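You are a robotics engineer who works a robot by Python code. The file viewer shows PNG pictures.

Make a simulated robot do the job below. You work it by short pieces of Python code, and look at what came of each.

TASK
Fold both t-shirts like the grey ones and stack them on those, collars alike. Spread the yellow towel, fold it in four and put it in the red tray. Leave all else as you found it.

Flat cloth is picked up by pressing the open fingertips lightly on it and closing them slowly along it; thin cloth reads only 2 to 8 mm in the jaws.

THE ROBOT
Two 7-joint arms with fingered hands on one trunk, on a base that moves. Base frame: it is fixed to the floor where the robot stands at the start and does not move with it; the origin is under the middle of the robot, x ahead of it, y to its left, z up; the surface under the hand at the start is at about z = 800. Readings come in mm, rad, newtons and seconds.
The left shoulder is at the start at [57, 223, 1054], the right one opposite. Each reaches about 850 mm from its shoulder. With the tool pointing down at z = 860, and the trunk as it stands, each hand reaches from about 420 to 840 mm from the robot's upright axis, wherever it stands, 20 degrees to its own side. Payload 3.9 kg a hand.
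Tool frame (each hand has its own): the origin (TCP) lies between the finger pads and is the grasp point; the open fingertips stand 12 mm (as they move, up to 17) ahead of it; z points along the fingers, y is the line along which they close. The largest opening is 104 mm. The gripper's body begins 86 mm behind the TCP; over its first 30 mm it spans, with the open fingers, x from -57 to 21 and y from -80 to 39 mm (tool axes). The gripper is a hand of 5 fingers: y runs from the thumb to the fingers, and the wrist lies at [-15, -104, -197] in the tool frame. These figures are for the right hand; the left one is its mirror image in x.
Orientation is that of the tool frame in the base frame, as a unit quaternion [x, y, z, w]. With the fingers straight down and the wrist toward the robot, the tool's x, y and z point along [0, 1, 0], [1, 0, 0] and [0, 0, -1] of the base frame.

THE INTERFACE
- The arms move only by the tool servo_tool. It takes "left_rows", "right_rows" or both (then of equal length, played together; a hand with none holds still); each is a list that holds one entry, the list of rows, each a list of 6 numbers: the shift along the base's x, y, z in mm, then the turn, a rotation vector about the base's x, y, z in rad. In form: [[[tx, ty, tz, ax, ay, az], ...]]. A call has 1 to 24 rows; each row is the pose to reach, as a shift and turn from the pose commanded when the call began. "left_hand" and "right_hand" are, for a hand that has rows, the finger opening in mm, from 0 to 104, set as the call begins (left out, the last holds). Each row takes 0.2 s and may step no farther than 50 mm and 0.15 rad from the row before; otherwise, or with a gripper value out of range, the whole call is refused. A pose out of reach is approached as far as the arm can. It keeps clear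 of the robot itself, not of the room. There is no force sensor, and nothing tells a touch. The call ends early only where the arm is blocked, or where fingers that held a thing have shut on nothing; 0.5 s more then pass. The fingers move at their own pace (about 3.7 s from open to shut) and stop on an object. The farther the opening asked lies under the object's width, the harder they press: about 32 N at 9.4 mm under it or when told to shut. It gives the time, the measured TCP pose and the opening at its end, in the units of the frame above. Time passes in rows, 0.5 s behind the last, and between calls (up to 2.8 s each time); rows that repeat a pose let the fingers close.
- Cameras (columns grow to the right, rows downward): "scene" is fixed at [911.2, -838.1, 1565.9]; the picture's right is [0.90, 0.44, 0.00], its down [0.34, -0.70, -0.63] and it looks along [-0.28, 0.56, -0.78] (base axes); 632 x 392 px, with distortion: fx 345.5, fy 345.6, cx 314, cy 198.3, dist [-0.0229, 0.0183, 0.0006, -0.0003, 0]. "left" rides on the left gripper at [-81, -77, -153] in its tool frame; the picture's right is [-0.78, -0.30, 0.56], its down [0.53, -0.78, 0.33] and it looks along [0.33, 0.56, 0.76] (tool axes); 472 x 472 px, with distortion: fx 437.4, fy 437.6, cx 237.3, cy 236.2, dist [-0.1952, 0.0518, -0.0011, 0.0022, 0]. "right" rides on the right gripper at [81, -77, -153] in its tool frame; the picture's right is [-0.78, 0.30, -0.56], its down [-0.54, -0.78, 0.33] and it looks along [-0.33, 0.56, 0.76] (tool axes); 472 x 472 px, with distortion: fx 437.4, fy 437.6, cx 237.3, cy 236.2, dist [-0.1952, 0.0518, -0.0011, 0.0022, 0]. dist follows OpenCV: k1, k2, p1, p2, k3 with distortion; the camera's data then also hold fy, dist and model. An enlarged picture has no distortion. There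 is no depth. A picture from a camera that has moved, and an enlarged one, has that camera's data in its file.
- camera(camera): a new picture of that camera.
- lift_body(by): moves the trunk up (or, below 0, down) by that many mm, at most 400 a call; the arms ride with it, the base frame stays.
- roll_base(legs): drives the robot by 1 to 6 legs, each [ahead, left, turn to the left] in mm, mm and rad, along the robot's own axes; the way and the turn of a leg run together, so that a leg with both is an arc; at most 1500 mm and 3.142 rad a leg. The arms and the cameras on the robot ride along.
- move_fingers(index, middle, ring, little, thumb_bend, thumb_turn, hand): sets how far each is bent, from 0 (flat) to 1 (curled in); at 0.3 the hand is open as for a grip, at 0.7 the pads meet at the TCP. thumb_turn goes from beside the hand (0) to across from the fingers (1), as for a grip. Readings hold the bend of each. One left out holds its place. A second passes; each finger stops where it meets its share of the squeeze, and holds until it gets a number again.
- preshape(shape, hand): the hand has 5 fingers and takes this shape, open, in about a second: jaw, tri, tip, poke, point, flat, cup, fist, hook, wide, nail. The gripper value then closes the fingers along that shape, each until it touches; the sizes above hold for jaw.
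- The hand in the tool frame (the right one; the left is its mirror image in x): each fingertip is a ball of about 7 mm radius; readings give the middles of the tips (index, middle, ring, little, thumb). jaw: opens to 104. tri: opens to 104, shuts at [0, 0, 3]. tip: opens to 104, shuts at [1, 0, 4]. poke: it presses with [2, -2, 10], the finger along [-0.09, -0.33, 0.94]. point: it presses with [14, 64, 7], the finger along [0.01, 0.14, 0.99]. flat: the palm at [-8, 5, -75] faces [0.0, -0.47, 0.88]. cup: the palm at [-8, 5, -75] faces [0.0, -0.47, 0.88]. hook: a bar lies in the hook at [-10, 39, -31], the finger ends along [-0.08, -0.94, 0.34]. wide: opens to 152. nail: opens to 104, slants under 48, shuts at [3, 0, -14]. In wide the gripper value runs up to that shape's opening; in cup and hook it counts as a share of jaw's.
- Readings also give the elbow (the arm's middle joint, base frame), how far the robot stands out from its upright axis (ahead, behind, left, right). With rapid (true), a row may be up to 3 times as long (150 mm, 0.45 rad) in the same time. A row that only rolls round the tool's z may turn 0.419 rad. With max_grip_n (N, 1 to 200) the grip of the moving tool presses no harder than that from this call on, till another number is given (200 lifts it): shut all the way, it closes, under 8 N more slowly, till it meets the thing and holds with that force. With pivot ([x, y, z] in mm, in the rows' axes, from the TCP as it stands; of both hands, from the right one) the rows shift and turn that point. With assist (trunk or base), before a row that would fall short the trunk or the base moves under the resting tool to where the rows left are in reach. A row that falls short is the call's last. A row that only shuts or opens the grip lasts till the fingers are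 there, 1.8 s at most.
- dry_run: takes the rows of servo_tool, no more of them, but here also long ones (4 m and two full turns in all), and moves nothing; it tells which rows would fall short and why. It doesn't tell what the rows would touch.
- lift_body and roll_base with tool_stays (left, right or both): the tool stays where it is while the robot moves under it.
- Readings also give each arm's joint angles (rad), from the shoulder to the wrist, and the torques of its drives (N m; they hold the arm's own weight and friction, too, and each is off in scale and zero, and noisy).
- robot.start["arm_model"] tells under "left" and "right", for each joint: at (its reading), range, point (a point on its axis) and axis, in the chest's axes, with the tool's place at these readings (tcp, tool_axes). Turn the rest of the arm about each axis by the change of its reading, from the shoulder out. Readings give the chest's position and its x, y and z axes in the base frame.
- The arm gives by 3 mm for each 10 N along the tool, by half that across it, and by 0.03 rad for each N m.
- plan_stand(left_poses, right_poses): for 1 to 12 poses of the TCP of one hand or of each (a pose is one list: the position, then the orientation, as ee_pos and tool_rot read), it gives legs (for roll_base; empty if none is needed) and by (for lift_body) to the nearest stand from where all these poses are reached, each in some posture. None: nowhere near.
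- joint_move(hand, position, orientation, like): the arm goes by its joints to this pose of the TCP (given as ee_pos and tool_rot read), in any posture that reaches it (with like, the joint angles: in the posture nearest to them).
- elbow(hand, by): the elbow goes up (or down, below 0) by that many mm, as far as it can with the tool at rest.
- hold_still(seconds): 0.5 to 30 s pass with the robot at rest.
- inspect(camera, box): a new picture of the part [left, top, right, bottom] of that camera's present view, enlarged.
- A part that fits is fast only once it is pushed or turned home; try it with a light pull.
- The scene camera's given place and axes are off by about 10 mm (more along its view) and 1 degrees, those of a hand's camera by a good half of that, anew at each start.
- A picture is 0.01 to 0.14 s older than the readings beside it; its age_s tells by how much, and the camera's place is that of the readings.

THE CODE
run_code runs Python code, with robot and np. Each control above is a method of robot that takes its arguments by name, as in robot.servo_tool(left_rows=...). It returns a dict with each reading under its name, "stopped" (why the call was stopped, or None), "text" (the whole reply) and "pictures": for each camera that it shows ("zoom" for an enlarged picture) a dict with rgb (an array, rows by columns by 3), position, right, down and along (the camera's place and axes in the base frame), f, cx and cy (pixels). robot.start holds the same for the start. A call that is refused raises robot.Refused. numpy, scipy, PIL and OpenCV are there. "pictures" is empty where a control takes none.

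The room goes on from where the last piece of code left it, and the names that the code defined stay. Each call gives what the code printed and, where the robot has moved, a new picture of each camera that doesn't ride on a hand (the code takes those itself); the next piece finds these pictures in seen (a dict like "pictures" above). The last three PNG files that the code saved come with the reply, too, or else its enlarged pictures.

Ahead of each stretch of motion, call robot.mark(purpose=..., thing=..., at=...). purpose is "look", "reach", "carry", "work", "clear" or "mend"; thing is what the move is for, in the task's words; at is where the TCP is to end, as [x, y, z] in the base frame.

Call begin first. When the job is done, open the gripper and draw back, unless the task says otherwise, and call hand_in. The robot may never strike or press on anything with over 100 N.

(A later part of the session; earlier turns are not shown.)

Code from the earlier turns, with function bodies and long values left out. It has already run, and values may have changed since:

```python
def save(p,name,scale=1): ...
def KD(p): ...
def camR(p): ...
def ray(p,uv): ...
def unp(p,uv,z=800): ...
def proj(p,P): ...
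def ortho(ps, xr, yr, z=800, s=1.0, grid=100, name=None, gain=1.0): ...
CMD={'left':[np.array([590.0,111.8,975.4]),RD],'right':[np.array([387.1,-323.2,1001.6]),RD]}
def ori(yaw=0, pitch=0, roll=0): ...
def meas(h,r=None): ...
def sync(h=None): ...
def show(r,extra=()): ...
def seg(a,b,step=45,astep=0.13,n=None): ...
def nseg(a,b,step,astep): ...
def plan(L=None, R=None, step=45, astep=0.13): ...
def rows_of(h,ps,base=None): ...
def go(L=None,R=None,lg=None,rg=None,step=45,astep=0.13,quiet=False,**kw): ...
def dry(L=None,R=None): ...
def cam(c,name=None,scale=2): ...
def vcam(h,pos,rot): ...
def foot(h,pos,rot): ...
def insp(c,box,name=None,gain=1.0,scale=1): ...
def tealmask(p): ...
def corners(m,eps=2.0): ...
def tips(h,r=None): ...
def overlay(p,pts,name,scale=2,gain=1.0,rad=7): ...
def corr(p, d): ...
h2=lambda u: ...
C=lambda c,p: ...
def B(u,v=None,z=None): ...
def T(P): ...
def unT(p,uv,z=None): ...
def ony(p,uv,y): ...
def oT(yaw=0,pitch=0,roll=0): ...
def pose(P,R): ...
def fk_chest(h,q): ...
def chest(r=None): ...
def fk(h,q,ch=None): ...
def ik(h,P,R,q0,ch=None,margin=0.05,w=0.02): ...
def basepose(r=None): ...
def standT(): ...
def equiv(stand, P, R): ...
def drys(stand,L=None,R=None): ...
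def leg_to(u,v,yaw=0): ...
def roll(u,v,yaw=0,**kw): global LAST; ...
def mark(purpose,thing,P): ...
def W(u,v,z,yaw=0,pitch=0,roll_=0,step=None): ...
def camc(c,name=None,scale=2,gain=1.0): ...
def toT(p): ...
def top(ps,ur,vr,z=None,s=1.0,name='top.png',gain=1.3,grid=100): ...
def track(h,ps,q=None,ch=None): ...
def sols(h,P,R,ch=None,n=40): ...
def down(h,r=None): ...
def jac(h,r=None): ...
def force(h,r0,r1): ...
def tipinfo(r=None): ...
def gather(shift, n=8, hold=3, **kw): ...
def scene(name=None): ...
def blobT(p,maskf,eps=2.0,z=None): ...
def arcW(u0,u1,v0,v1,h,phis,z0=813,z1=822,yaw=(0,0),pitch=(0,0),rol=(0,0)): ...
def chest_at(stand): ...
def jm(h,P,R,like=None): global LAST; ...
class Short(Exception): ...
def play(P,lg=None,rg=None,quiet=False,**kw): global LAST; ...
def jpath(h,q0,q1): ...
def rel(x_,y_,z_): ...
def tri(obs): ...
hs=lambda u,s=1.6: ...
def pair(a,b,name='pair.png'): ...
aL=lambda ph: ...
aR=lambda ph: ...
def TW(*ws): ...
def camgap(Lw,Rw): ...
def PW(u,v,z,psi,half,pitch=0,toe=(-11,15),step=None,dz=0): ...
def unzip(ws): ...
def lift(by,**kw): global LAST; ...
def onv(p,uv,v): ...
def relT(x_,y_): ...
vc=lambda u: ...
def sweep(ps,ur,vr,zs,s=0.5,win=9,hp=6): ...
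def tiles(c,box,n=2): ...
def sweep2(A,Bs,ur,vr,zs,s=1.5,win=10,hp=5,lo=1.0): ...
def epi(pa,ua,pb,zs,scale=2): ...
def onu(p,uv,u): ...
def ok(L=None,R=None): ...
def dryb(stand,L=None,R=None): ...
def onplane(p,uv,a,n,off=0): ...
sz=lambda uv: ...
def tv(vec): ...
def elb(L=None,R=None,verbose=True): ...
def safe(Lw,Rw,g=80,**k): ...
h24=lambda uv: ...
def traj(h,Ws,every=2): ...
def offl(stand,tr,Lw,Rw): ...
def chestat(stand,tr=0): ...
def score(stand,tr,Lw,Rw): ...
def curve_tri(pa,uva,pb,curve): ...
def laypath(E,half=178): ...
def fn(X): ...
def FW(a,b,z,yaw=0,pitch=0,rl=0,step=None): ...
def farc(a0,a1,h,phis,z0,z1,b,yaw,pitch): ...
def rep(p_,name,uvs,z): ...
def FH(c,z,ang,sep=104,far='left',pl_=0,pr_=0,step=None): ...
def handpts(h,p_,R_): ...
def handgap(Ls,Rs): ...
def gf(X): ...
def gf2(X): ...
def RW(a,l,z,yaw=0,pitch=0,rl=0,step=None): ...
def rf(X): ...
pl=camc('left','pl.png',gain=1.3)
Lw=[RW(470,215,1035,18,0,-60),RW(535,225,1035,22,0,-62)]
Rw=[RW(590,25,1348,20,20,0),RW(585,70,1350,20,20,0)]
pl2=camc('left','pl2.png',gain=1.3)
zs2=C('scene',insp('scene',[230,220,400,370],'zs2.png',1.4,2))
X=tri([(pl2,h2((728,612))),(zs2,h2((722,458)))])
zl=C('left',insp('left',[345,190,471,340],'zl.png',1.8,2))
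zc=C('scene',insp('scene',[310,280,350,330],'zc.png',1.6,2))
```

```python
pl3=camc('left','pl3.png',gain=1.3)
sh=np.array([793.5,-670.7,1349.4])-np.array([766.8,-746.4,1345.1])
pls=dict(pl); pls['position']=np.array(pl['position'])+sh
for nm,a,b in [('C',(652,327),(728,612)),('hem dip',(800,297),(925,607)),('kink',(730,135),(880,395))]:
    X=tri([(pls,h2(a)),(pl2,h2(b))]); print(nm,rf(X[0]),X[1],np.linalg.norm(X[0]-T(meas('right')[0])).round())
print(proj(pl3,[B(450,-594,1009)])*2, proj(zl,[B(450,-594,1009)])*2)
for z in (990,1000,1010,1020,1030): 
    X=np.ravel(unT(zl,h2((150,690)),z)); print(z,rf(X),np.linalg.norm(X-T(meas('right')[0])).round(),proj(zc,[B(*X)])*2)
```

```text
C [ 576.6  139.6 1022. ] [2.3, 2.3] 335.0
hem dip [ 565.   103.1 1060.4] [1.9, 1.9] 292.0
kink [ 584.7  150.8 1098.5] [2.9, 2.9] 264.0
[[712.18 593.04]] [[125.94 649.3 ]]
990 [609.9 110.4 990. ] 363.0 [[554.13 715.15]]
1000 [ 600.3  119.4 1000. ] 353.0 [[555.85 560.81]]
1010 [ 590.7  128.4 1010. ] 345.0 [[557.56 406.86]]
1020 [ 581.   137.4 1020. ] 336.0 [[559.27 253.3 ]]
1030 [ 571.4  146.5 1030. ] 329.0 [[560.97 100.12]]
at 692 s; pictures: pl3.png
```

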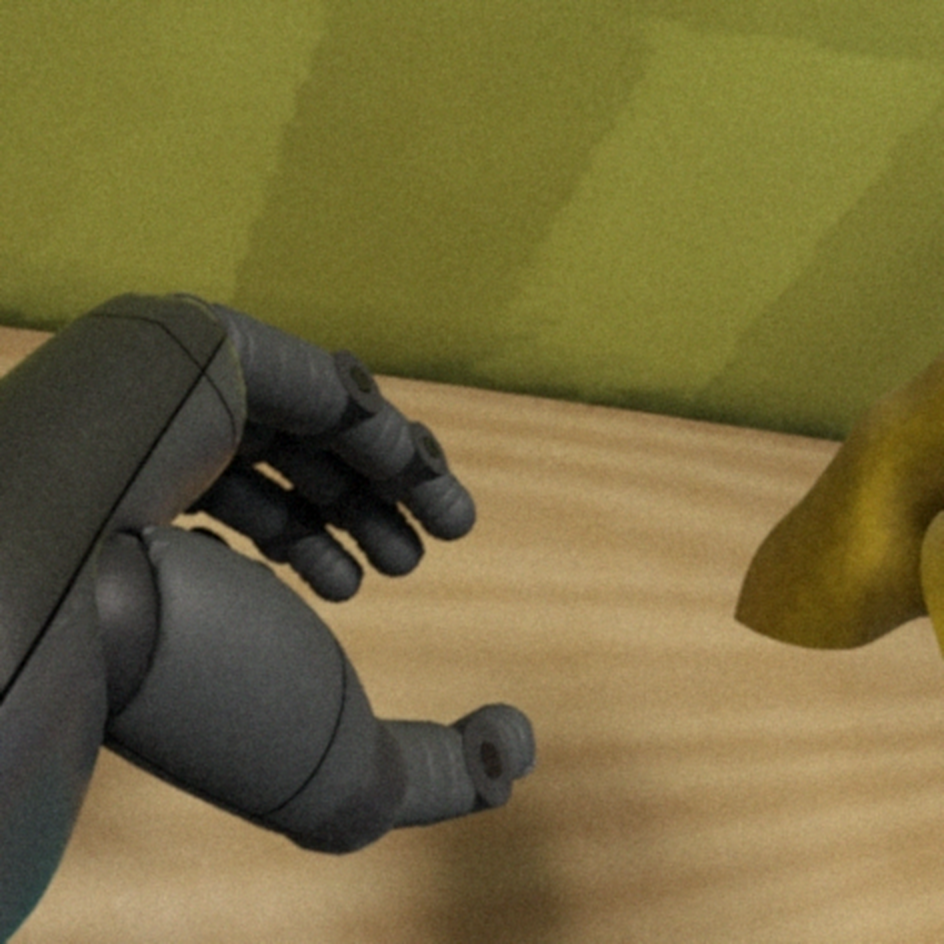

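```python
for yw,pt,l in ((-60,15,-20),(-70,15,-30),(-70,22,-50),(-80,15,-50)):
    Rw=[RW(590,30,1355,-20,18,0),RW(590,l,1360,yw,pt,0)]
    print(yw,pt,l,elb(None,Rw,False)['right'],ok(None,Rw))
Lw=[RW(480,170,1040,40,0,-64),RW(455,45,1052,62,0,-68)]
traj('left',Lw+[RW(540,-20,1025,65,0,-68)])
```

```text
right hand would fall short: row 2 (row 2: the arm would meet the robot's body; short by 15.0 mm and 0.209 rad; no clear posture reaches the last pose from here; it does with the base 100.0 mm ahead and 0.0 to the left; it does with the tool turned by [0.07, -0.506, 0.14] rad about the base axes; with assist the robot looks for a place from which the rows are in reach)
-60 15 -20 (1392, 1392, array([ 2.14, -0.35, -1.65,  0.34,  1.02, -1.96,  1.39])) False
right hand would fall short: row 2 (row 2: the arm would meet the robot's body; short by 27.0 mm and 0.401 rad; no clear posture reaches the last pose from here; it does with the base 71.0 mm ahead and 71.0 to the left; it does with the tool turned by [-0.017, -0.506, 0.14] rad about the base axes; with assist the robot looks for a place from which the rows are in reach)
-70 15 -30 (1390, 1403, array([ 2.21, -0.35, -2.1 ,  0.37,  1.5 , -1.96,  1.53])) False
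right hand would fall short: row 2 (row 2: the arm would meet the robot's body; short by 26.0 mm and 0.279 rad; no clear posture reaches the last pose from here; it does with the base 100.0 mm ahead and 0.0 to the left; it does with the tool turned by [-0.017, -0.489, 0.192] rad about the base axes; with assist the robot looks for a place from which the rows are in reach)
-70 22 -50 (1386, 1400, array([ 2.2 , -0.35, -2.13,  0.4 ,  1.4 , -1.96,  1.52])) False
right hand would fall short: row 2 (row 2: the arm would meet the robot's body; short by 41.0 mm and 0.541 rad; no clear posture reaches the last pose from here; it does with the base 200.0 mm ahead and 0.0 to the left; it does with the tool turned by [-0.105, -0.489, 0.14] rad about the base axes; with assist the robot looks for a place from which the rows are in reach)
-80 15 -50 (1390, 1412, array([ 2.26, -0.35, -2.45,  0.4 ,  1.85, -1.96,  1.64])) False
[ 401. -495. 1037.] [ 0.4   1.03 -0.55  2.08  0.52 -0.64  1.87] 1074
[ 354. -517. 1040.] [ 0.26  0.8  -0.49  2.32  0.09 -1.03  2.09] 1010
[ 321. -572. 1046.] [ 0.3   0.45 -0.68  2.35 -0.34 -1.38  2.12] 950
[ 289. -627. 1052.] [ 0.34  0.14 -0.89  2.23 -0.75 -1.61  2.17] 928
[ 328. -687. 1034.] [ 0.44  0.01 -0.89  1.93 -0.77 -1.53  2.26] 940
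[ 347. -717. 1025.] [ 0.49 -0.06 -0.88  1.76 -0.78 -1.48  2.32] 950
at 692 s; pictures: scene
```

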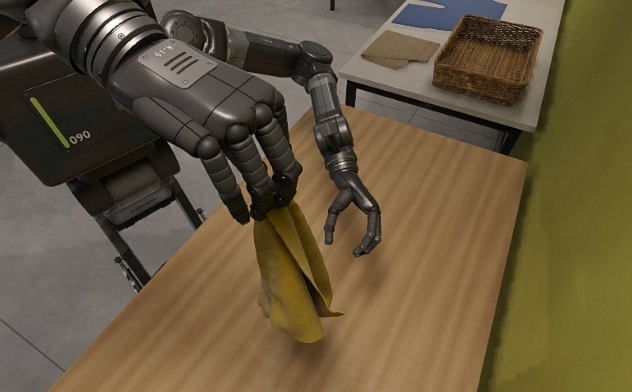

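```python
for yw,pt,rl,l in ((-65,15,25,-70),(-70,12,35,-80),(-75,10,40,-90),(-65,20,15,-100)):
    Rw=[RW(590,10,1355,-20,18,rl/2),RW(590,l,1360,yw,pt,rl)]
    print(yw,pt,rl,l,elb(None,Rw,False)['right'])
Lw=[RW(480,150,1040,40,0,-64),RW(455,-25,1052,62,0,-68)]
traj('left',Lw+[RW(540,-80,1025,65,0,-68)],3)
```

```text
-65 15 25 -70 (1445, 1464, array([ 2.39, -0.03, -2.06,  1.03,  1.51, -1.71,  2.11]))
-70 12 35 -80 (1444, 1470, array([ 2.41,  0.05, -2.05,  1.18,  1.47, -1.67,  2.36]))
-75 10 40 -90 (1444, 1470, array([ 2.41,  0.08, -2.05,  1.23,  1.45, -1.68,  2.5 ]))
-65 20 15 -100 (1446, 1457, array([ 2.36, -0.06, -2.13,  0.93,  1.51, -1.78,  1.91]))
[ 399. -501. 1037.] [ 0.4   1.01 -0.55  2.09  0.51 -0.66  1.87] 1069
[ 327. -575. 1043.] [ 0.32  0.52 -0.65  2.33 -0.2  -1.29  2.09] 961
[ 266. -693. 1052.] [ 0.39 -0.04 -1.    2.05 -0.86 -1.65  2.2 ] 934
[ 327. -773. 1025.] [ 0.53 -0.2  -0.93  1.58 -0.85 -1.5   2.38] 965
at 692 s; pictures: none, as the robot has not moved
```

```python
Rw=[RW(590,15,1355,-22,17,16),RW(590,-60,1360,-70,12,33)]
Lw=[RW(490,175,1040,35,0,-63),RW(440,70,1055,50,0,-66)]
if safe(Lw,Rw):
    mark('reach','yellow towel, lower corner',tuple(T(RW(540,-55,1025)[0])))
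    go(L=Lw,R=Rw,step=25,astep=0.09)
```

```text
t=696.6 stopped=None
 left pos [659.5, -614.4, 1055.2] gap 40.7  elbow [473.0, -253.0, 943.0] err [-0.2 -0.5  0.2]
 right pos [747.7, -792.5, 1360.0] gap 0.0  elbow [380.0, -785.0, 1466.0] err [ 0.1 -0.6  0. ]
 base [226.9, -507.9, -0.398] chest [208.6, -494.8, 1234.5] trunk [-348.0, 43.0]
at 697 s; pictures: scene
```

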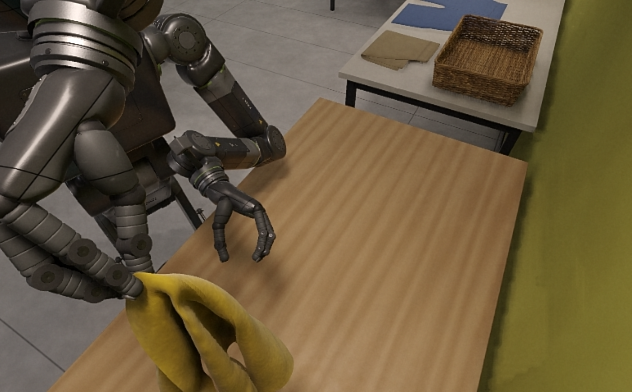

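```python
pl=camc('left','pl.png',gain=1.3); pr=camc('right','pr.png',gain=1.3)
zs=C('scene',insp('scene',[130,250,340,391],'zs.png',1.4,2))
```

```text
at 699 s; pictures: pl.png, pr.png, zs.png
```

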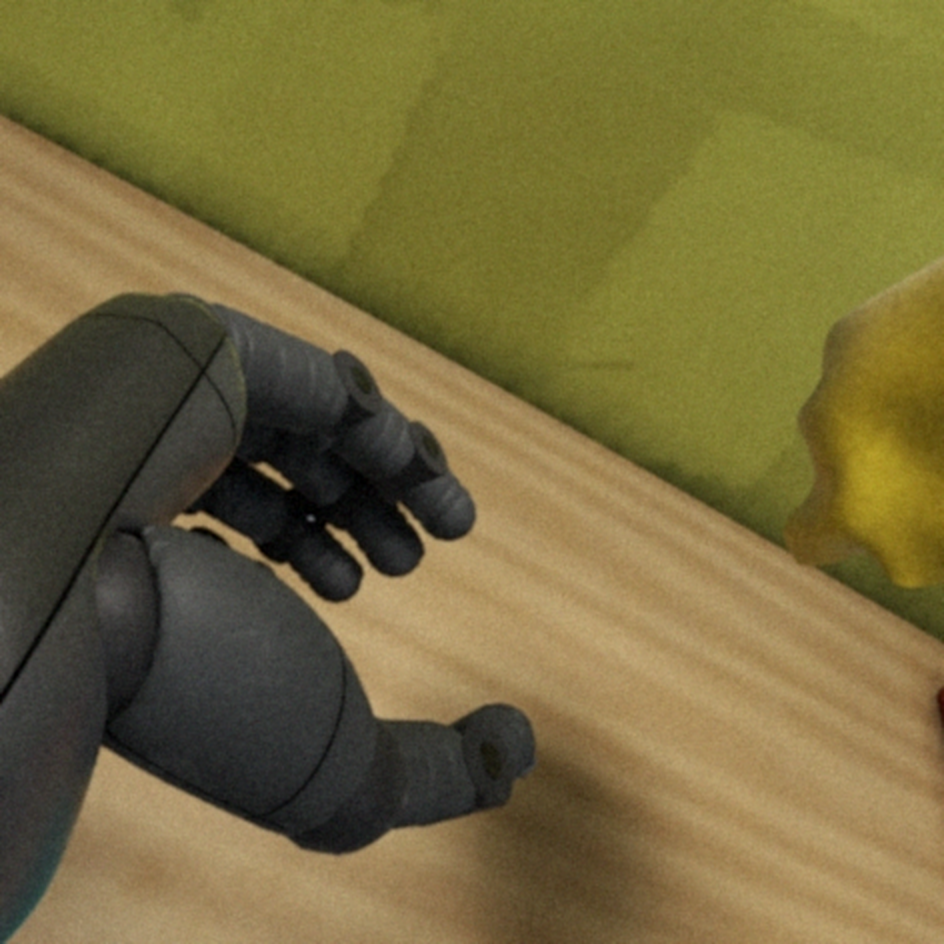

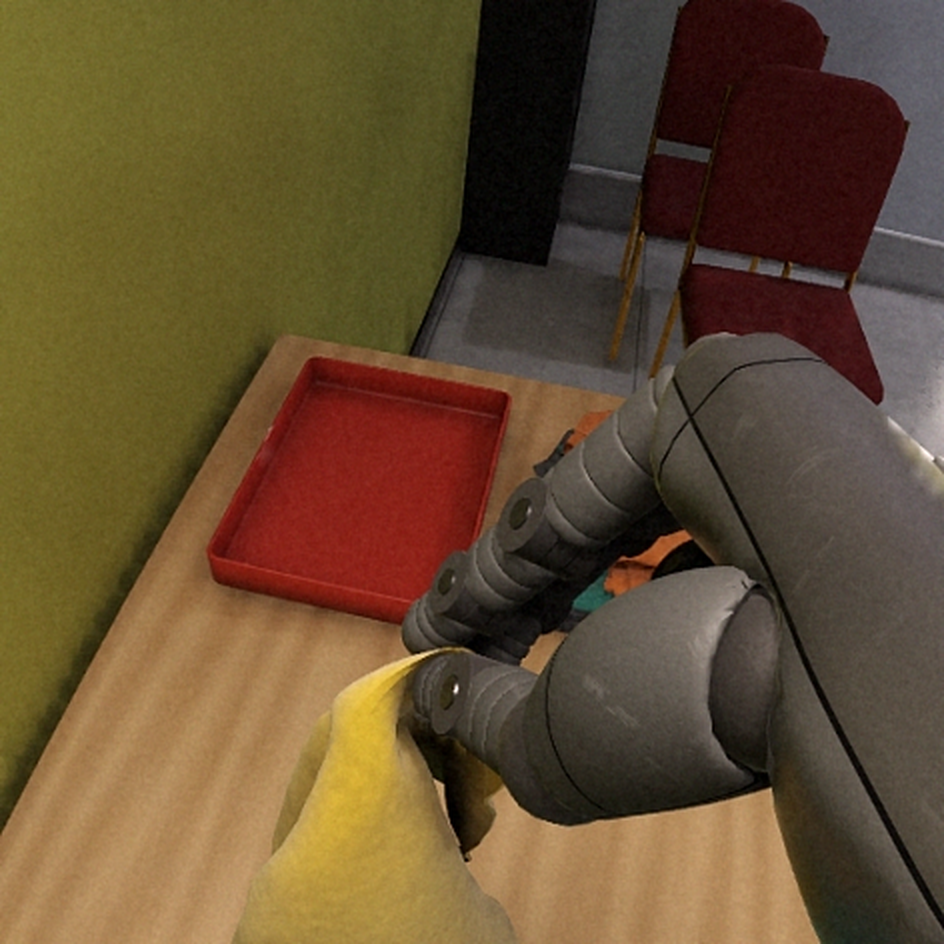

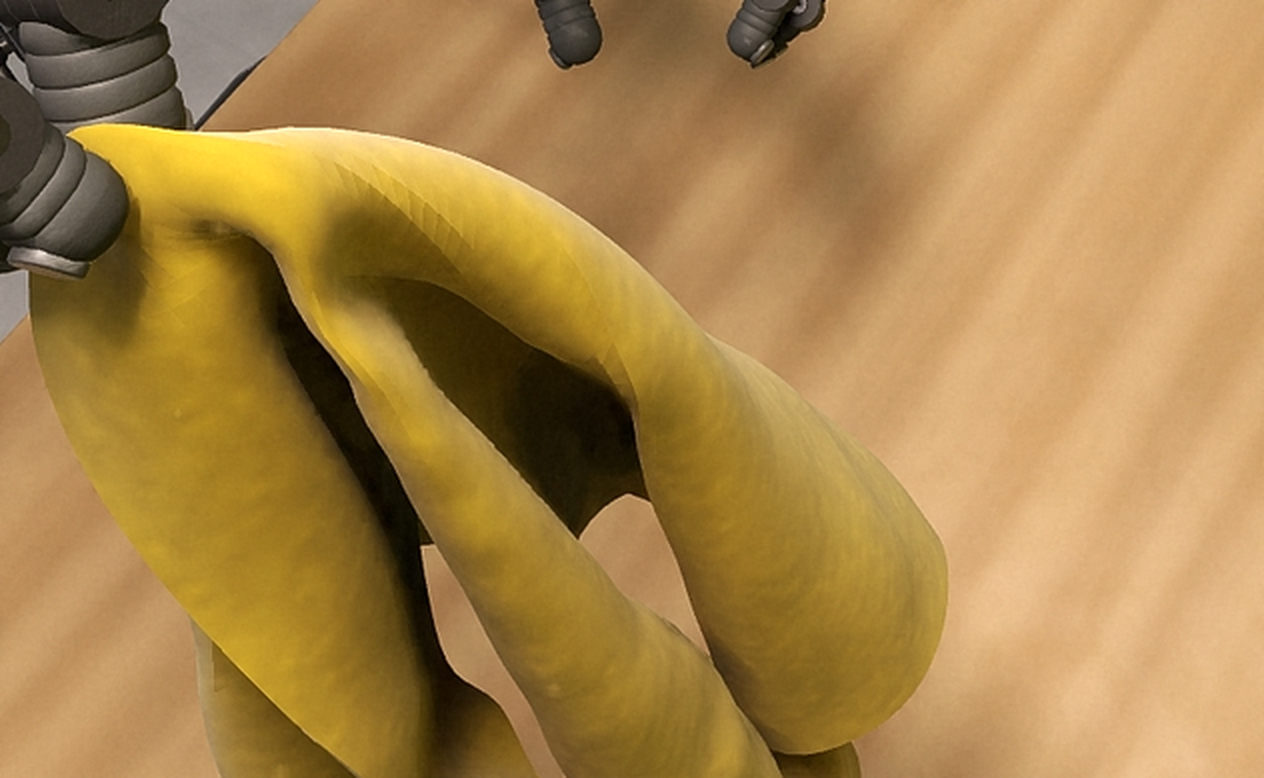

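```python
zl=C('left',insp('left',[360,120,471,320],'zl.png',1.6,2))
for uv in [(790,545),(800,415),(900,585)]:
    for z in (1020,1040,1060,1080,1110):
        X=np.ravel(unT(pl,h2(uv),z)); print(uv,z,rf(X),np.linalg.norm(X-T(meas('right')[0])).round(),(proj(zs,[B(*X)])*2).round())
```

```text
(790, 545) 1020 [ 627.5  -16.9 1020. ] 345.0 [[820. 752.]]
(790, 545) 1040 [ 590.9   -6.3 1040. ] 325.0 [[760. 592.]]
(790, 545) 1060 [ 554.3    4.2 1060. ] 309.0 [[703. 436.]]
(790, 545) 1080 [ 517.7   14.8 1080. ] 299.0 [[646. 283.]]
(790, 545) 1110 [ 462.8   30.6 1110. ] 295.0 [[565.  62.]]
(800, 415) 1020 [ 739.    -0.6 1020. ] 376.0 [[1156. 1092.]]
(800, 415) 1040 [ 689.5    8.1 1040. ] 342.0 [[1045.  870.]]
(800, 415) 1060 [ 640.    16.7 1060. ] 314.0 [[939. 659.]]
(800, 415) 1080 [ 590.5   25.4 1080. ] 293.0 [[839. 459.]]
(800, 415) 1110 [ 516.2   38.4 1110. ] 279.0 [[697. 177.]]
(900, 585) 1020 [ 667.8  -76.1 1020. ] 349.0 [[ 723. 1077.]]
(900, 585) 1040 [ 626.5  -58.7 1040. ] 322.0 [[672. 858.]]
(900, 585) 1060 [ 585.3  -41.3 1060. ] 301.0 [[623. 650.]]
(900, 585) 1080 [ 544.   -23.9 1080. ] 286.0 [[577. 452.]]
(900, 585) 1110 [ 482.1    2.2 1110. ] 280.0 [[512. 173.]]
at 700 s; pictures: zl.png
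```

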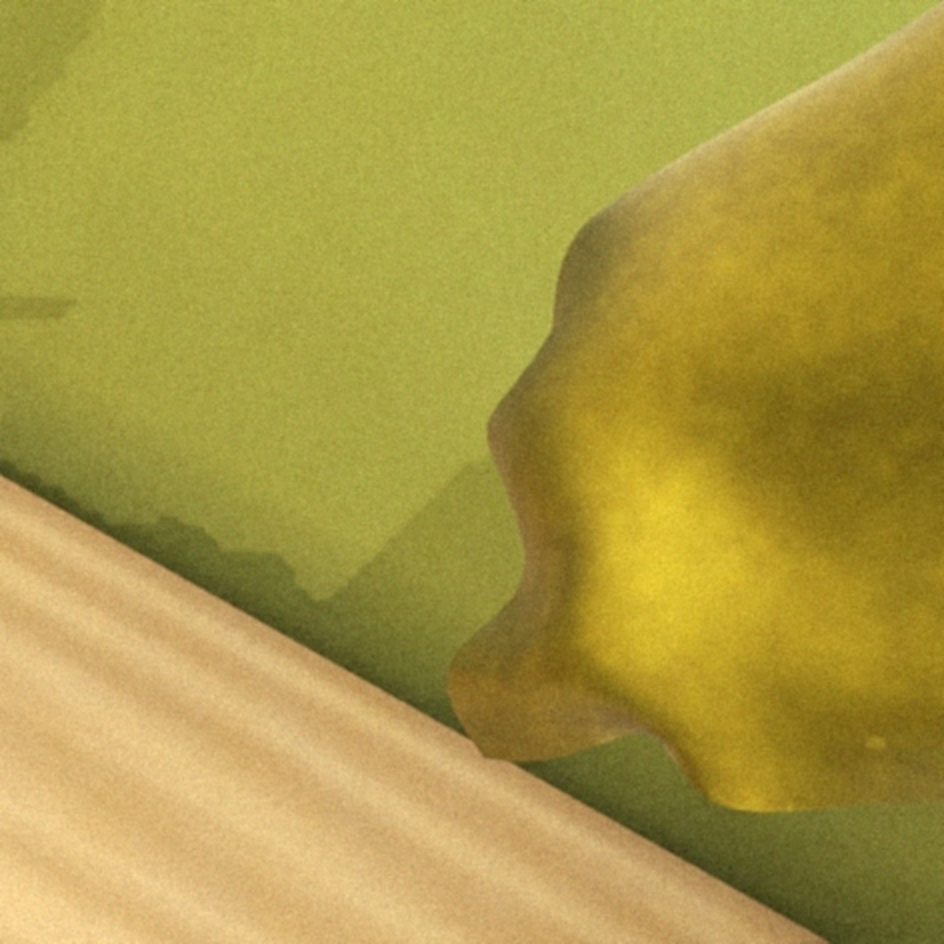

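```python
Lw=[RW(500,95,1058,30,0,-64),RW(575,85,1062,12,0,-62)]
traj('left',Lw+[RW(612,-15,1042,12,0,-62)])
if safe(Lw,[tuple(CMD['right'])]*2):
    go(L=Lw,step=30)
    pl2=camc('left','pl2.png',gain=1.3)
    zs2=C('scene',insp('scene',[200,300,330,391],'zs2.png',1.4,2))
```

```text
[ 305. -597. 1056.] [ 0.36  0.47 -0.71  2.36 -0.21 -1.35  2.08] 960
[ 348. -595. 1058.] [ 0.47  0.67 -0.63  2.21  0.22 -1.03  1.95] 1005
[ 393. -618. 1061.] [ 0.7   0.72 -0.73  1.94  0.62 -0.77  1.68] 1047
[ 416. -665. 1055.] [ 0.85  0.62 -0.85  1.72  0.79 -0.68  1.49] 1061
[ 417. -736. 1042.] [ 0.89  0.42 -0.89  1.56  0.66 -0.69  1.52] 1049
t=701.6 stopped=None
 left pos [789.6, -651.8, 1062.4] gap 40.7  elbow [590.0, -192.0, 1067.0] err [-0.3  0.6  0.4]
 right pos [747.2, -791.9, 1360.1] gap 0.0  elbow [379.0, -786.0, 1466.0] err [-0.4  0.   0.1]
 base [226.9, -507.9, -0.398] chest [209.5, -494.4, 1234.3] trunk [-348.0, 43.0]
at 702 s; pictures: scene, pl2.png, zs2.png
```

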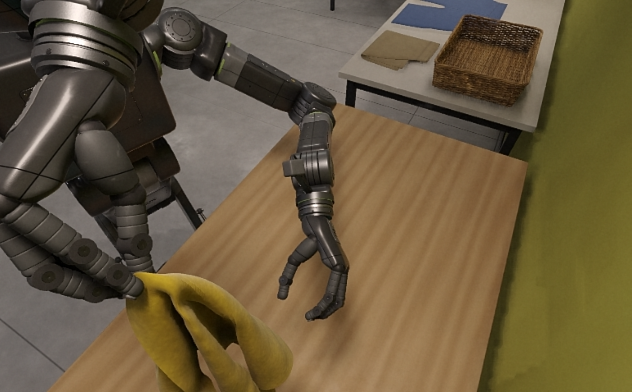

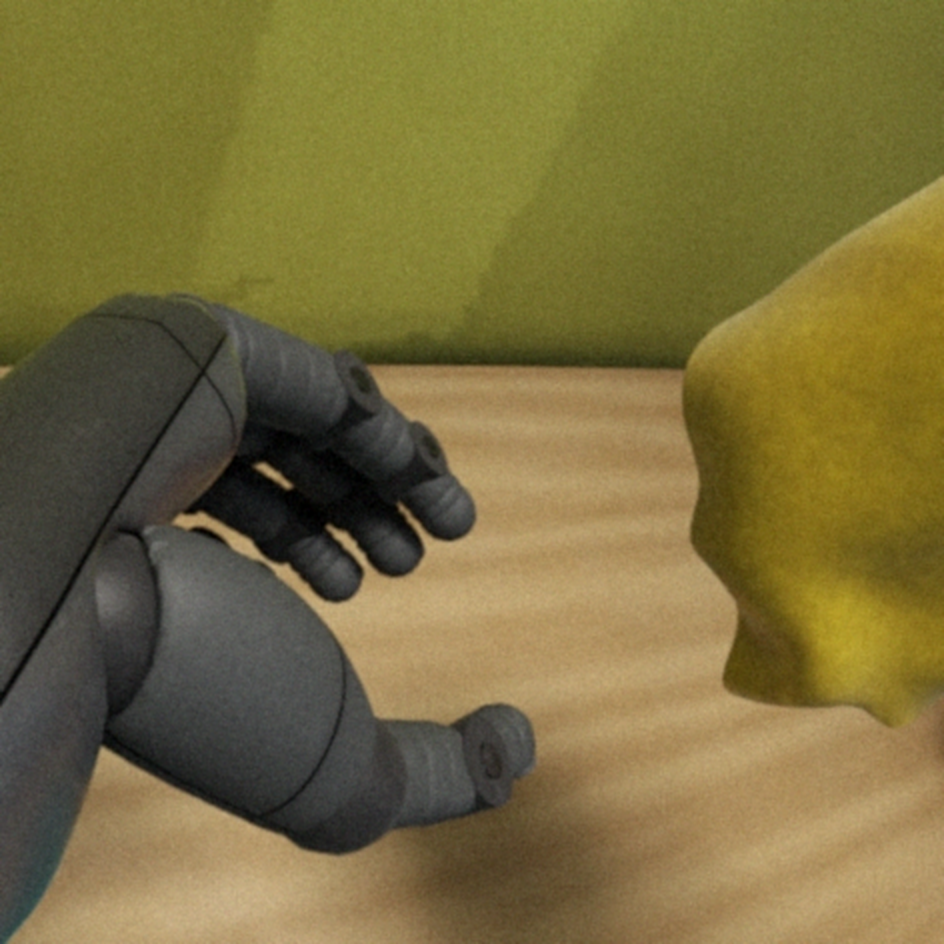

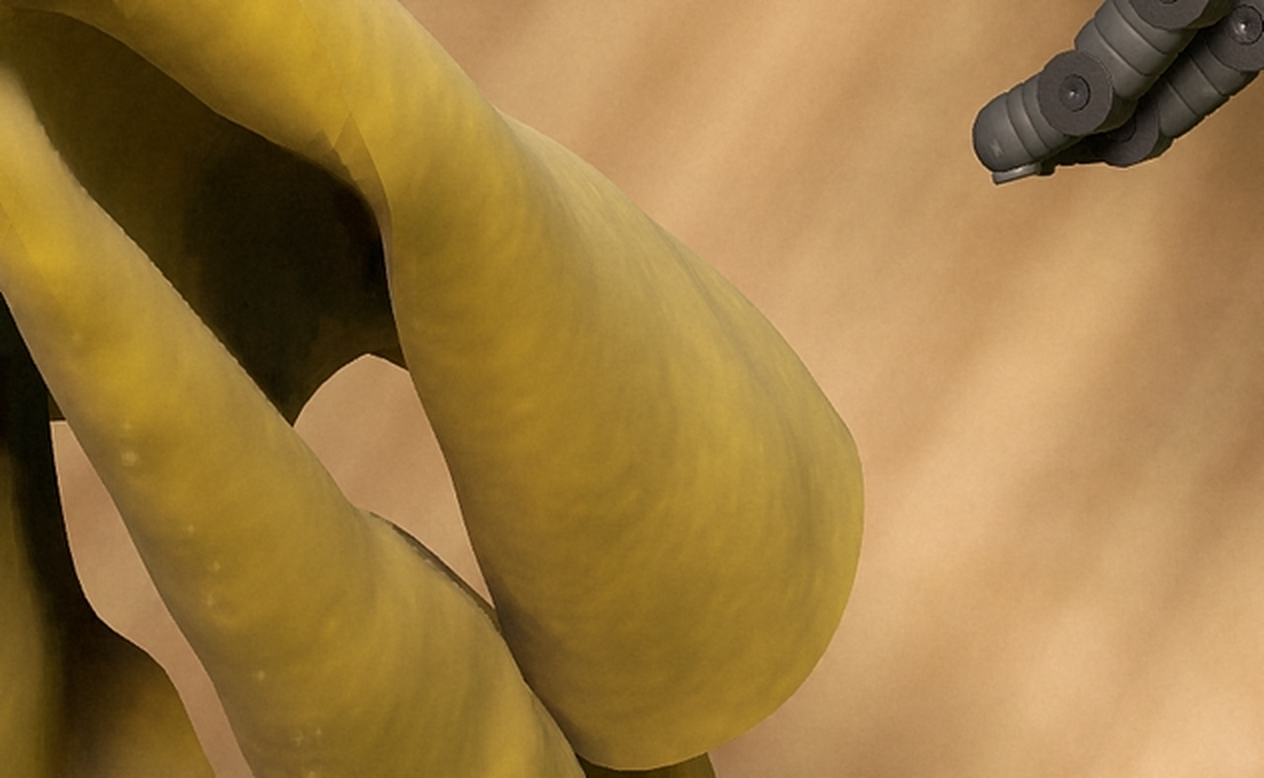

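```python
zl2=C('left',insp('left',[320,160,471,380],'zl2.png',1.6,2))
for nm,a,b in [('tip',(790,545),(725,688)),('bump',(800,415),(692,540)),('lobe',(830,335),(688,365)),('dip',(865,555),(862,707)),('w2',(900,585),(897,727))]:
    X=tri([(pl,h2(a)),(pl2,h2(b))]); print(nm,rf(X[0]),X[1],np.linalg.norm(X[0]-T(meas('right')[0])).round(),(proj(zs2,[B(*X[0])])*2).round())
```

```text
tip [ 576.4   -2.  1047.8] [0.2, 0.2] 318.0 [[540. 394.]]
bump [ 600.2   23.5 1076.4] [0.3, 0.3] 296.0 [[725. 345.]]
lobe [ 640.6   28.7 1095.3] [3.7, 3.7] 284.0 [[899. 484.]]
dip [ 556.2  -15.2 1075.6] [2.0, 2.0] 290.0 [[381. 304.]]
w2 [ 552.   -27.4 1076.4] [0.3, 0.3] 288.0 [[304. 333.]]
at 703 s; pictures: zl2.png
```

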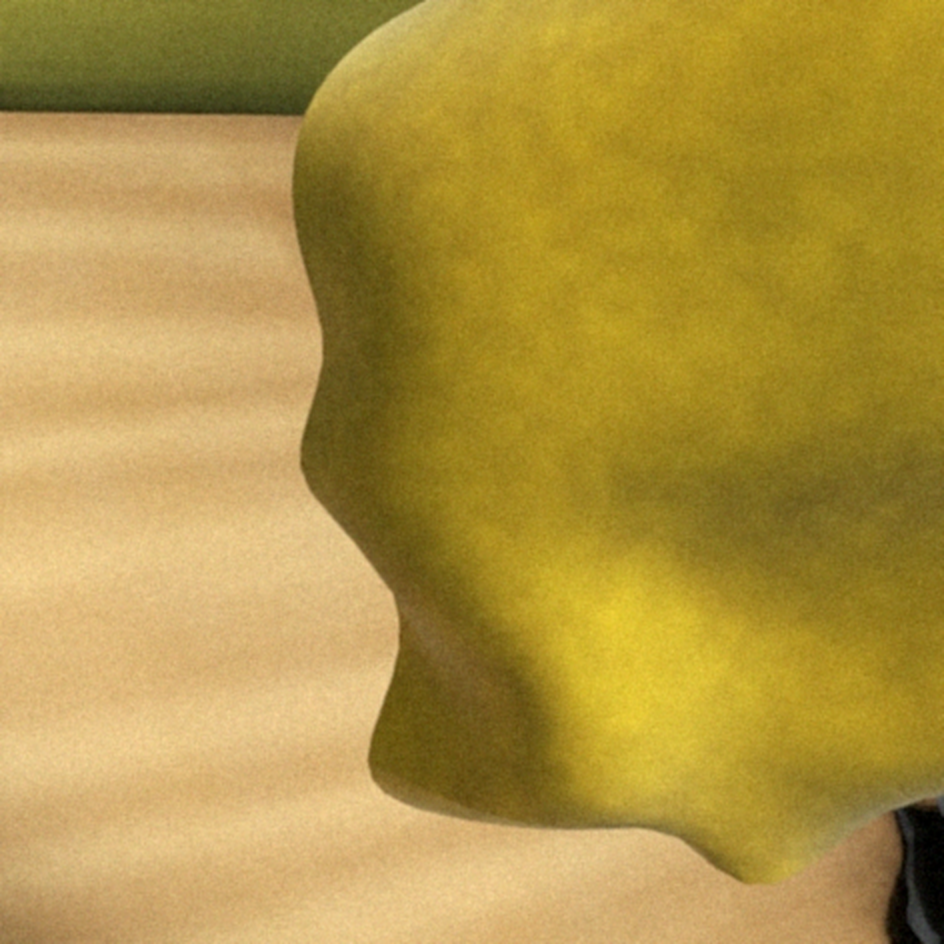

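```python
for l in (0,50):
  for yw in (85,95,105):
    for rl in (-80,-90):
        Lw=[RW(490,l+60,1065,55,0,-72),RW(490,l+5,1062,yw,0,rl),RW(577,l,1058,yw,0,rl)]
        e=elb(Lw,None,False)['left']; print(l,yw,rl,e)
for yw,pt,rl,l in ((-70,12,33,-10),(-82,12,33,-10),(-82,12,33,-40),(-90,12,33,-40)):
    print(yw,pt,rl,l,elb(None,[RW(585,l,1360,yw,pt,rl)],False)['right'])
```

```text
0 85 -80 (929, 974, array([ 0.56, -0.24, -0.81,  1.44, -1.15, -1.55,  2.61]))
0 85 -90 (926, 967, array([ 0.53, -0.22, -0.83,  1.38, -1.29, -1.47,  2.82]))
0 95 -80 (930, 995, array([ 0.62, -0.35, -0.78,  1.25, -1.24, -1.68,  2.71]))
0 95 -90 (927, 988, array([ 0.6 , -0.33, -0.8 ,  1.18, -1.37, -1.62,  2.9 ]))
0 105 -80 (930, 1041, array([ 0.85, -0.35, -0.97,  1.  , -0.98, -1.96,  2.9 ]))
0 105 -90 (928, 1018, array([ 0.74, -0.35, -0.91,  1.02, -1.23, -1.86,  2.95]))
50 85 -80 (925, 958, array([ 0.51, -0.13, -0.76,  1.59, -1.1 , -1.51,  2.55]))
50 85 -90 (920, 951, array([ 0.47, -0.12, -0.76,  1.53, -1.26, -1.41,  2.76]))
50 95 -80 (926, 974, array([ 0.57, -0.24, -0.74,  1.42, -1.22, -1.64,  2.63]))
50 95 -90 (922, 967, array([ 0.53, -0.22, -0.75,  1.36, -1.36, -1.56,  2.82]))
50 105 -80 (927, 997, array([ 0.64, -0.34, -0.7 ,  1.22, -1.3 , -1.76,  2.72]))
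50 105 -90 (923, 991, array([ 0.61, -0.32, -0.72,  1.15, -1.42, -1.71,  2.9 ]))
-70 12 33 -10 (1455, 1455, array([ 2.36, -0.16, -2.03,  0.93,  1.52, -1.74,  2.29]))
-82 12 33 -10 (1424, 1424, array([ 2.28, -0.33, -2.09,  0.6 ,  1.53, -1.88,  2.26]))
-82 12 33 -40 (1442, 1442, array([ 2.32, -0.21, -2.09,  0.78,  1.53, -1.87,  2.33]))
-90 12 33 -40 (1414, 1414, array([ 2.25, -0.34, -2.15,  0.51,  1.53, -1.96,  2.27]))
at 703 s; pictures: none, as the robot has not moved
```

```python
print(standT())
print({h:(np.round(T(CMD[h][0]),1), np.round(rf(T(CMD[h][0])),1)) for h in CMD})
ps=scene()
pl=camc('left','l.png')
pr=camc('right','r.png')
```

```text
(array([-155.2, -517.9]), np.float64(-19.45))
{'left': (array([ 415.3, -629.2, 1062. ]), array([ 575.,   85., 1062.])), 'right': (array([ 381.2, -770.9, 1360. ]), array([ 590.,  -60., 1360.]))}
at 703 s; pictures: l.png, r.png
```

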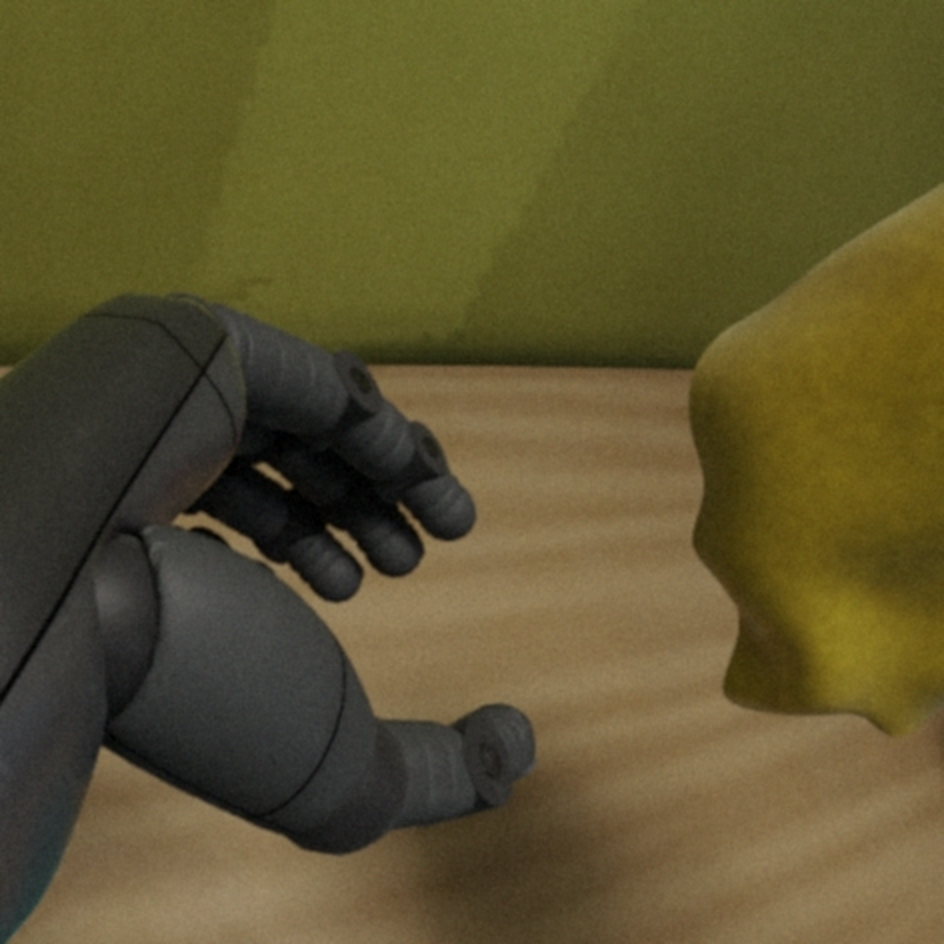

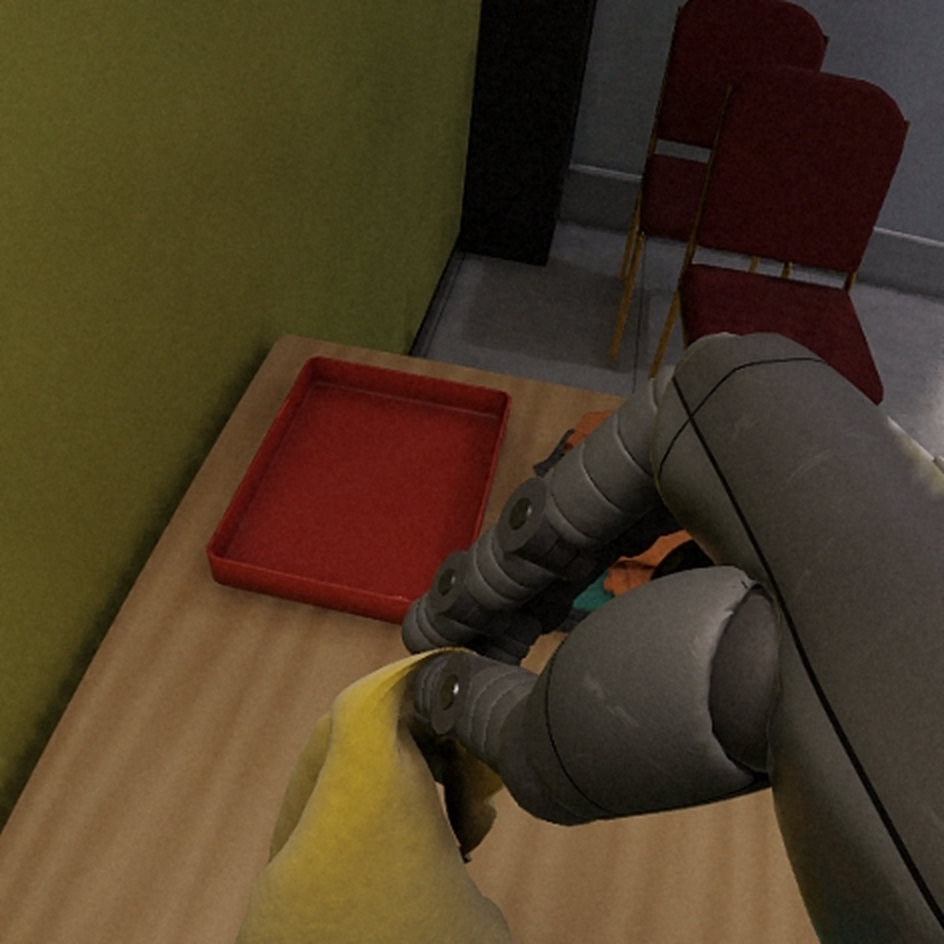

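```python
ps=scene('s.png')
print(proj(ps,B(*T(CMD['right'][0]))) if False else '')
import traceback
try:
    print(proj(ps,np.array([381.2,-770.9,1360])))
except Exception as e: traceback.print_exc()
import dis
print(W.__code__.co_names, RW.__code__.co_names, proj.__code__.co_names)
print(tipinfo())
for c,(a,l,z) in {'B':(576,-2,1048)}.items():
    w=RW(a,l,z); print(w)
```

```text
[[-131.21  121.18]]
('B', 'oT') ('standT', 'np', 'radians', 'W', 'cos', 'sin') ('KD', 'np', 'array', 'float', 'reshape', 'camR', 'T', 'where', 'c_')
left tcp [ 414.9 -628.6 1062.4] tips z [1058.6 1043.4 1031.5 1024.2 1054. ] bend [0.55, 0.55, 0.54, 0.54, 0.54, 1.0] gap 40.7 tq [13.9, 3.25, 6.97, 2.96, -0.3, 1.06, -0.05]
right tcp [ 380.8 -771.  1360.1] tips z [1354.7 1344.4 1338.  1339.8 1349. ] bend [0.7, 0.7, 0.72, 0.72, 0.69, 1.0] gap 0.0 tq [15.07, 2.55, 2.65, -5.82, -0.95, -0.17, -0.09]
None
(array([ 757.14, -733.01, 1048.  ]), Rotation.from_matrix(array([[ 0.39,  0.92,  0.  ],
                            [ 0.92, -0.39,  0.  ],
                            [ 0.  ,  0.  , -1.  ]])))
at 703 s; pictures: s.png
```

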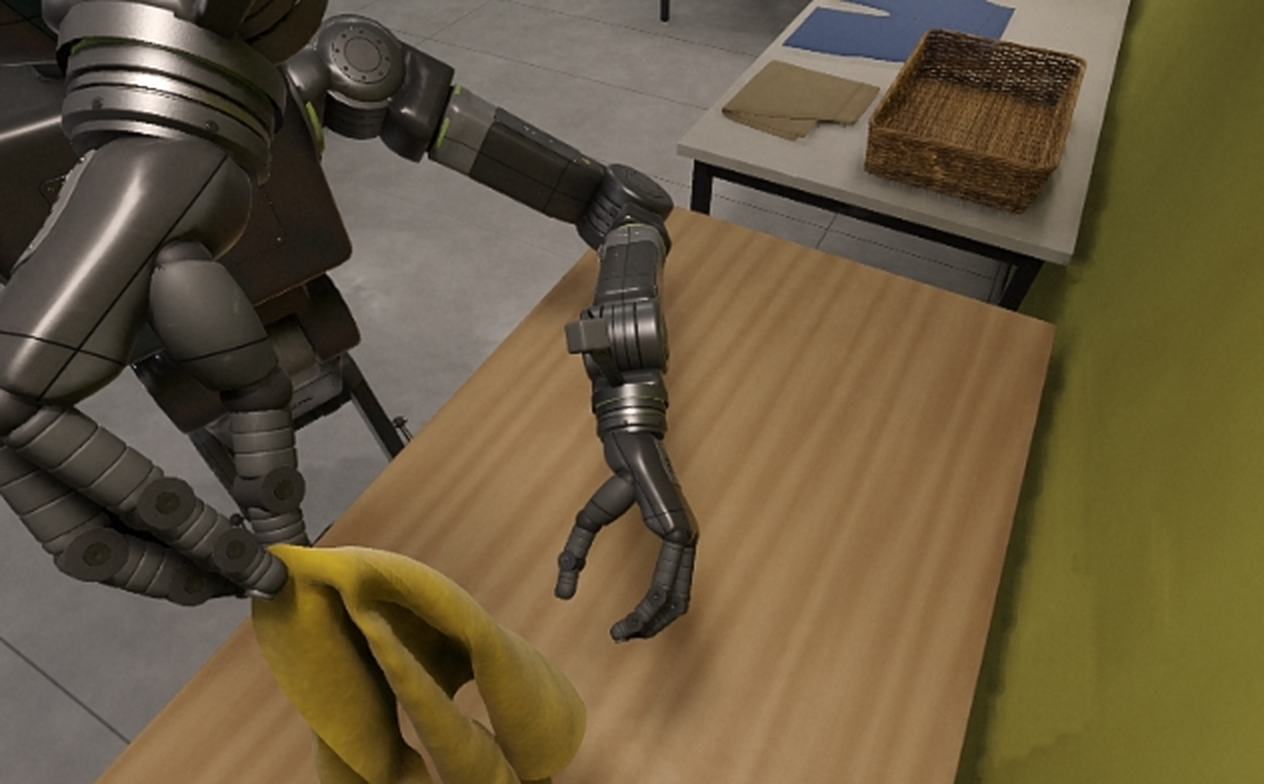

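```python
Bp=RW(576,-2,1048)[0]
print(proj(ps,Bp), proj(pl,Bp))
zs=C('scene',insp('scene',[110,250,330,392],'zs.png',1.2,2))
zl=C('left',insp('left',[272,80,472,400],'zl.png',1.6,2))
```

```text
[[253.9  345.89]] [[364.37 345.29]]
at 703 s; pictures: zs.png, zl.png
```

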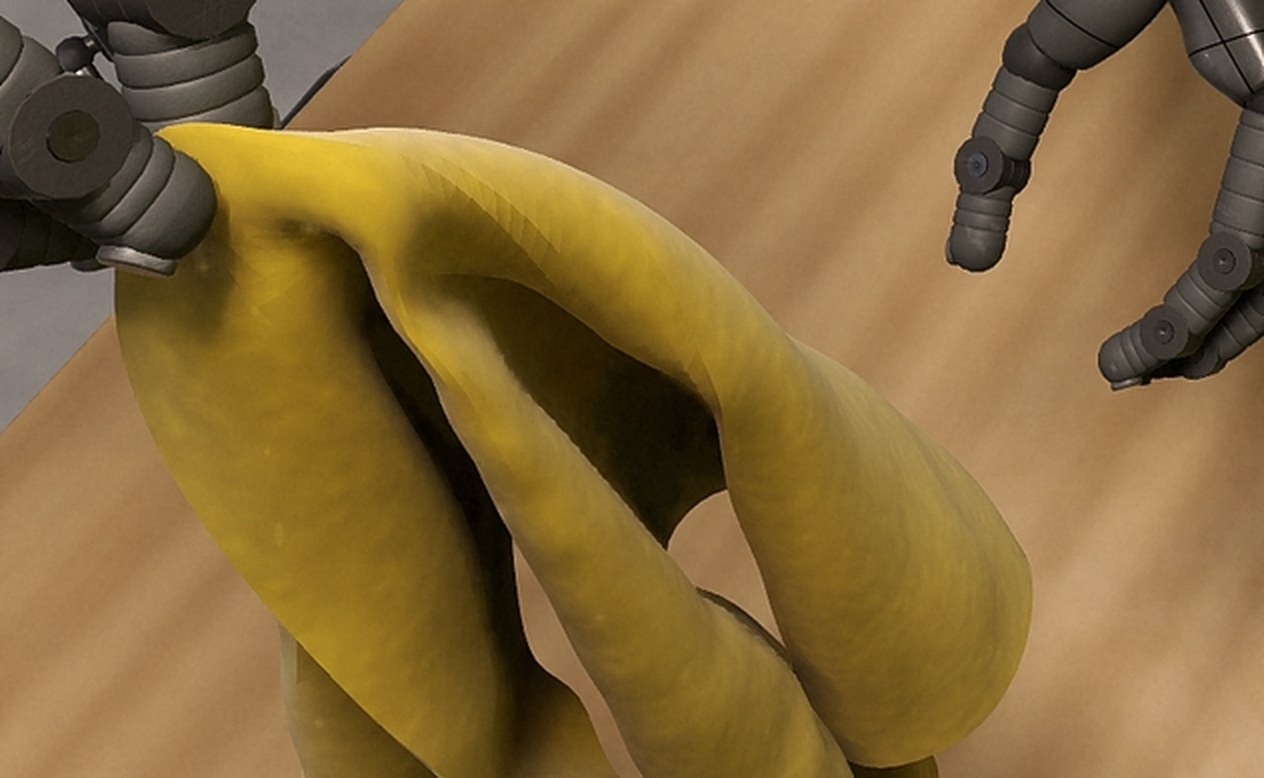

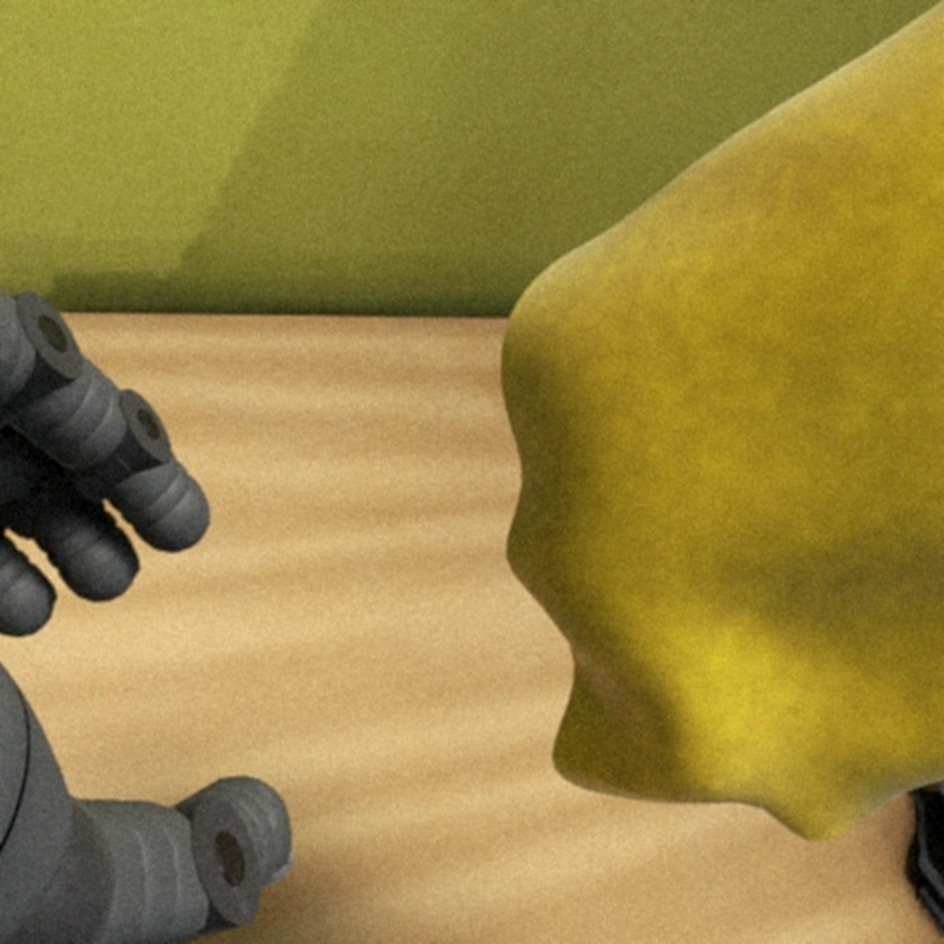

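```python
Lw=[RW(520,100,1065,50,0,-70),RW(505,35,1060,95,0,-85)]
Rw=[RW(590,-50,1360,-74,12,33),RW(590,-25,1360,-82,12,33)]
print(safe(Lw,Rw))
print(elb(Lw+[RW(590,37,1058,95,0,-85)],Rw+[Rw[-1]]))
print(score((-155.2,-517.9,-19.45),170,Lw+[RW(590,37,1058,95,0,-85)],Rw+[Rw[-1]]))
```

```text
True
{'left': (931, 982, array([ 0.6 , -0.26, -0.76,  1.3 , -1.26, -1.6 ,  2.77])), 'right': (1429, 1429, array([ 2.29, -0.28, -2.09,  0.66,  1.52, -1.87,  2.28]))}
{'left': (931, 982, array([ 0.6 , -0.26, -0.76,  1.3 , -1.26, -1.6 ,  2.77])), 'right': (1429, 1429, array([ 2.29, -0.28, -2.09,  0.66,  1.52, -1.87,  2.28]))}
(np.float64(0.05), 963)
at 703 s; pictures: scene
```

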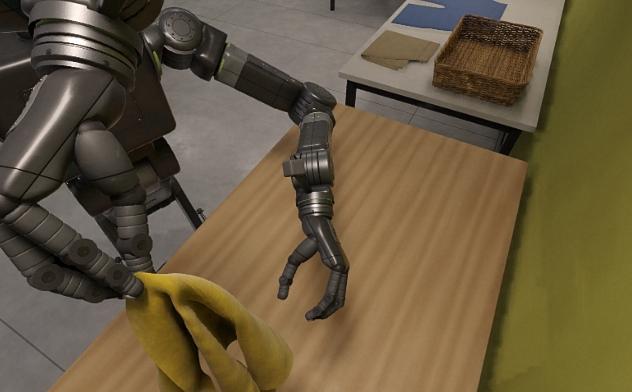

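```python
Bt=T(RW(590,37,1058)[0])
mark('reach','yellow towel corner',tuple(Bt))
go(L=Lw,R=Rw,lg=40)
tipinfo()
pl=camc('left','l.png',gain=1.5)
ps=scene('s.png')
```

```text
t=706.6 stopped=None
 left pos [706.9, -671.2, 1060.1] gap 40.3  elbow [472.0, -424.0, 962.0] err [0.9 0.2 0.1]
 right pos [761.8, -759.5, 1359.9] gap 0.0  elbow [433.0, -723.0, 1411.0] err [ 0.7  0.1 -0.1]
 base [226.9, -507.9, -0.398] chest [209.0, -495.6, 1233.8] trunk [-348.0, 43.0]
left tcp [ 333.5 -652.8 1060.1] tips z [1058.3 1041.3 1026.1 1012.  1052.6] bend [0.55, 0.55, 0.54, 0.54, 0.54, 1.0] gap 40.3 tq [10.86, -5.2, 2.12, 4.49, -1.0, 0.62, -0.15]
right tcp [ 393.5 -737.8 1359.9] tips z [1354.5 1344.2 1337.9 1339.7 1349.6] bend [0.7, 0.7, 0.72, 0.72, 0.69, 1.0] gap 0.0 tq [15.95, 3.46, 1.84, -4.01, -0.9, -0.12, -0.06]
at 707 s; pictures: scene, l.png, s.png
```

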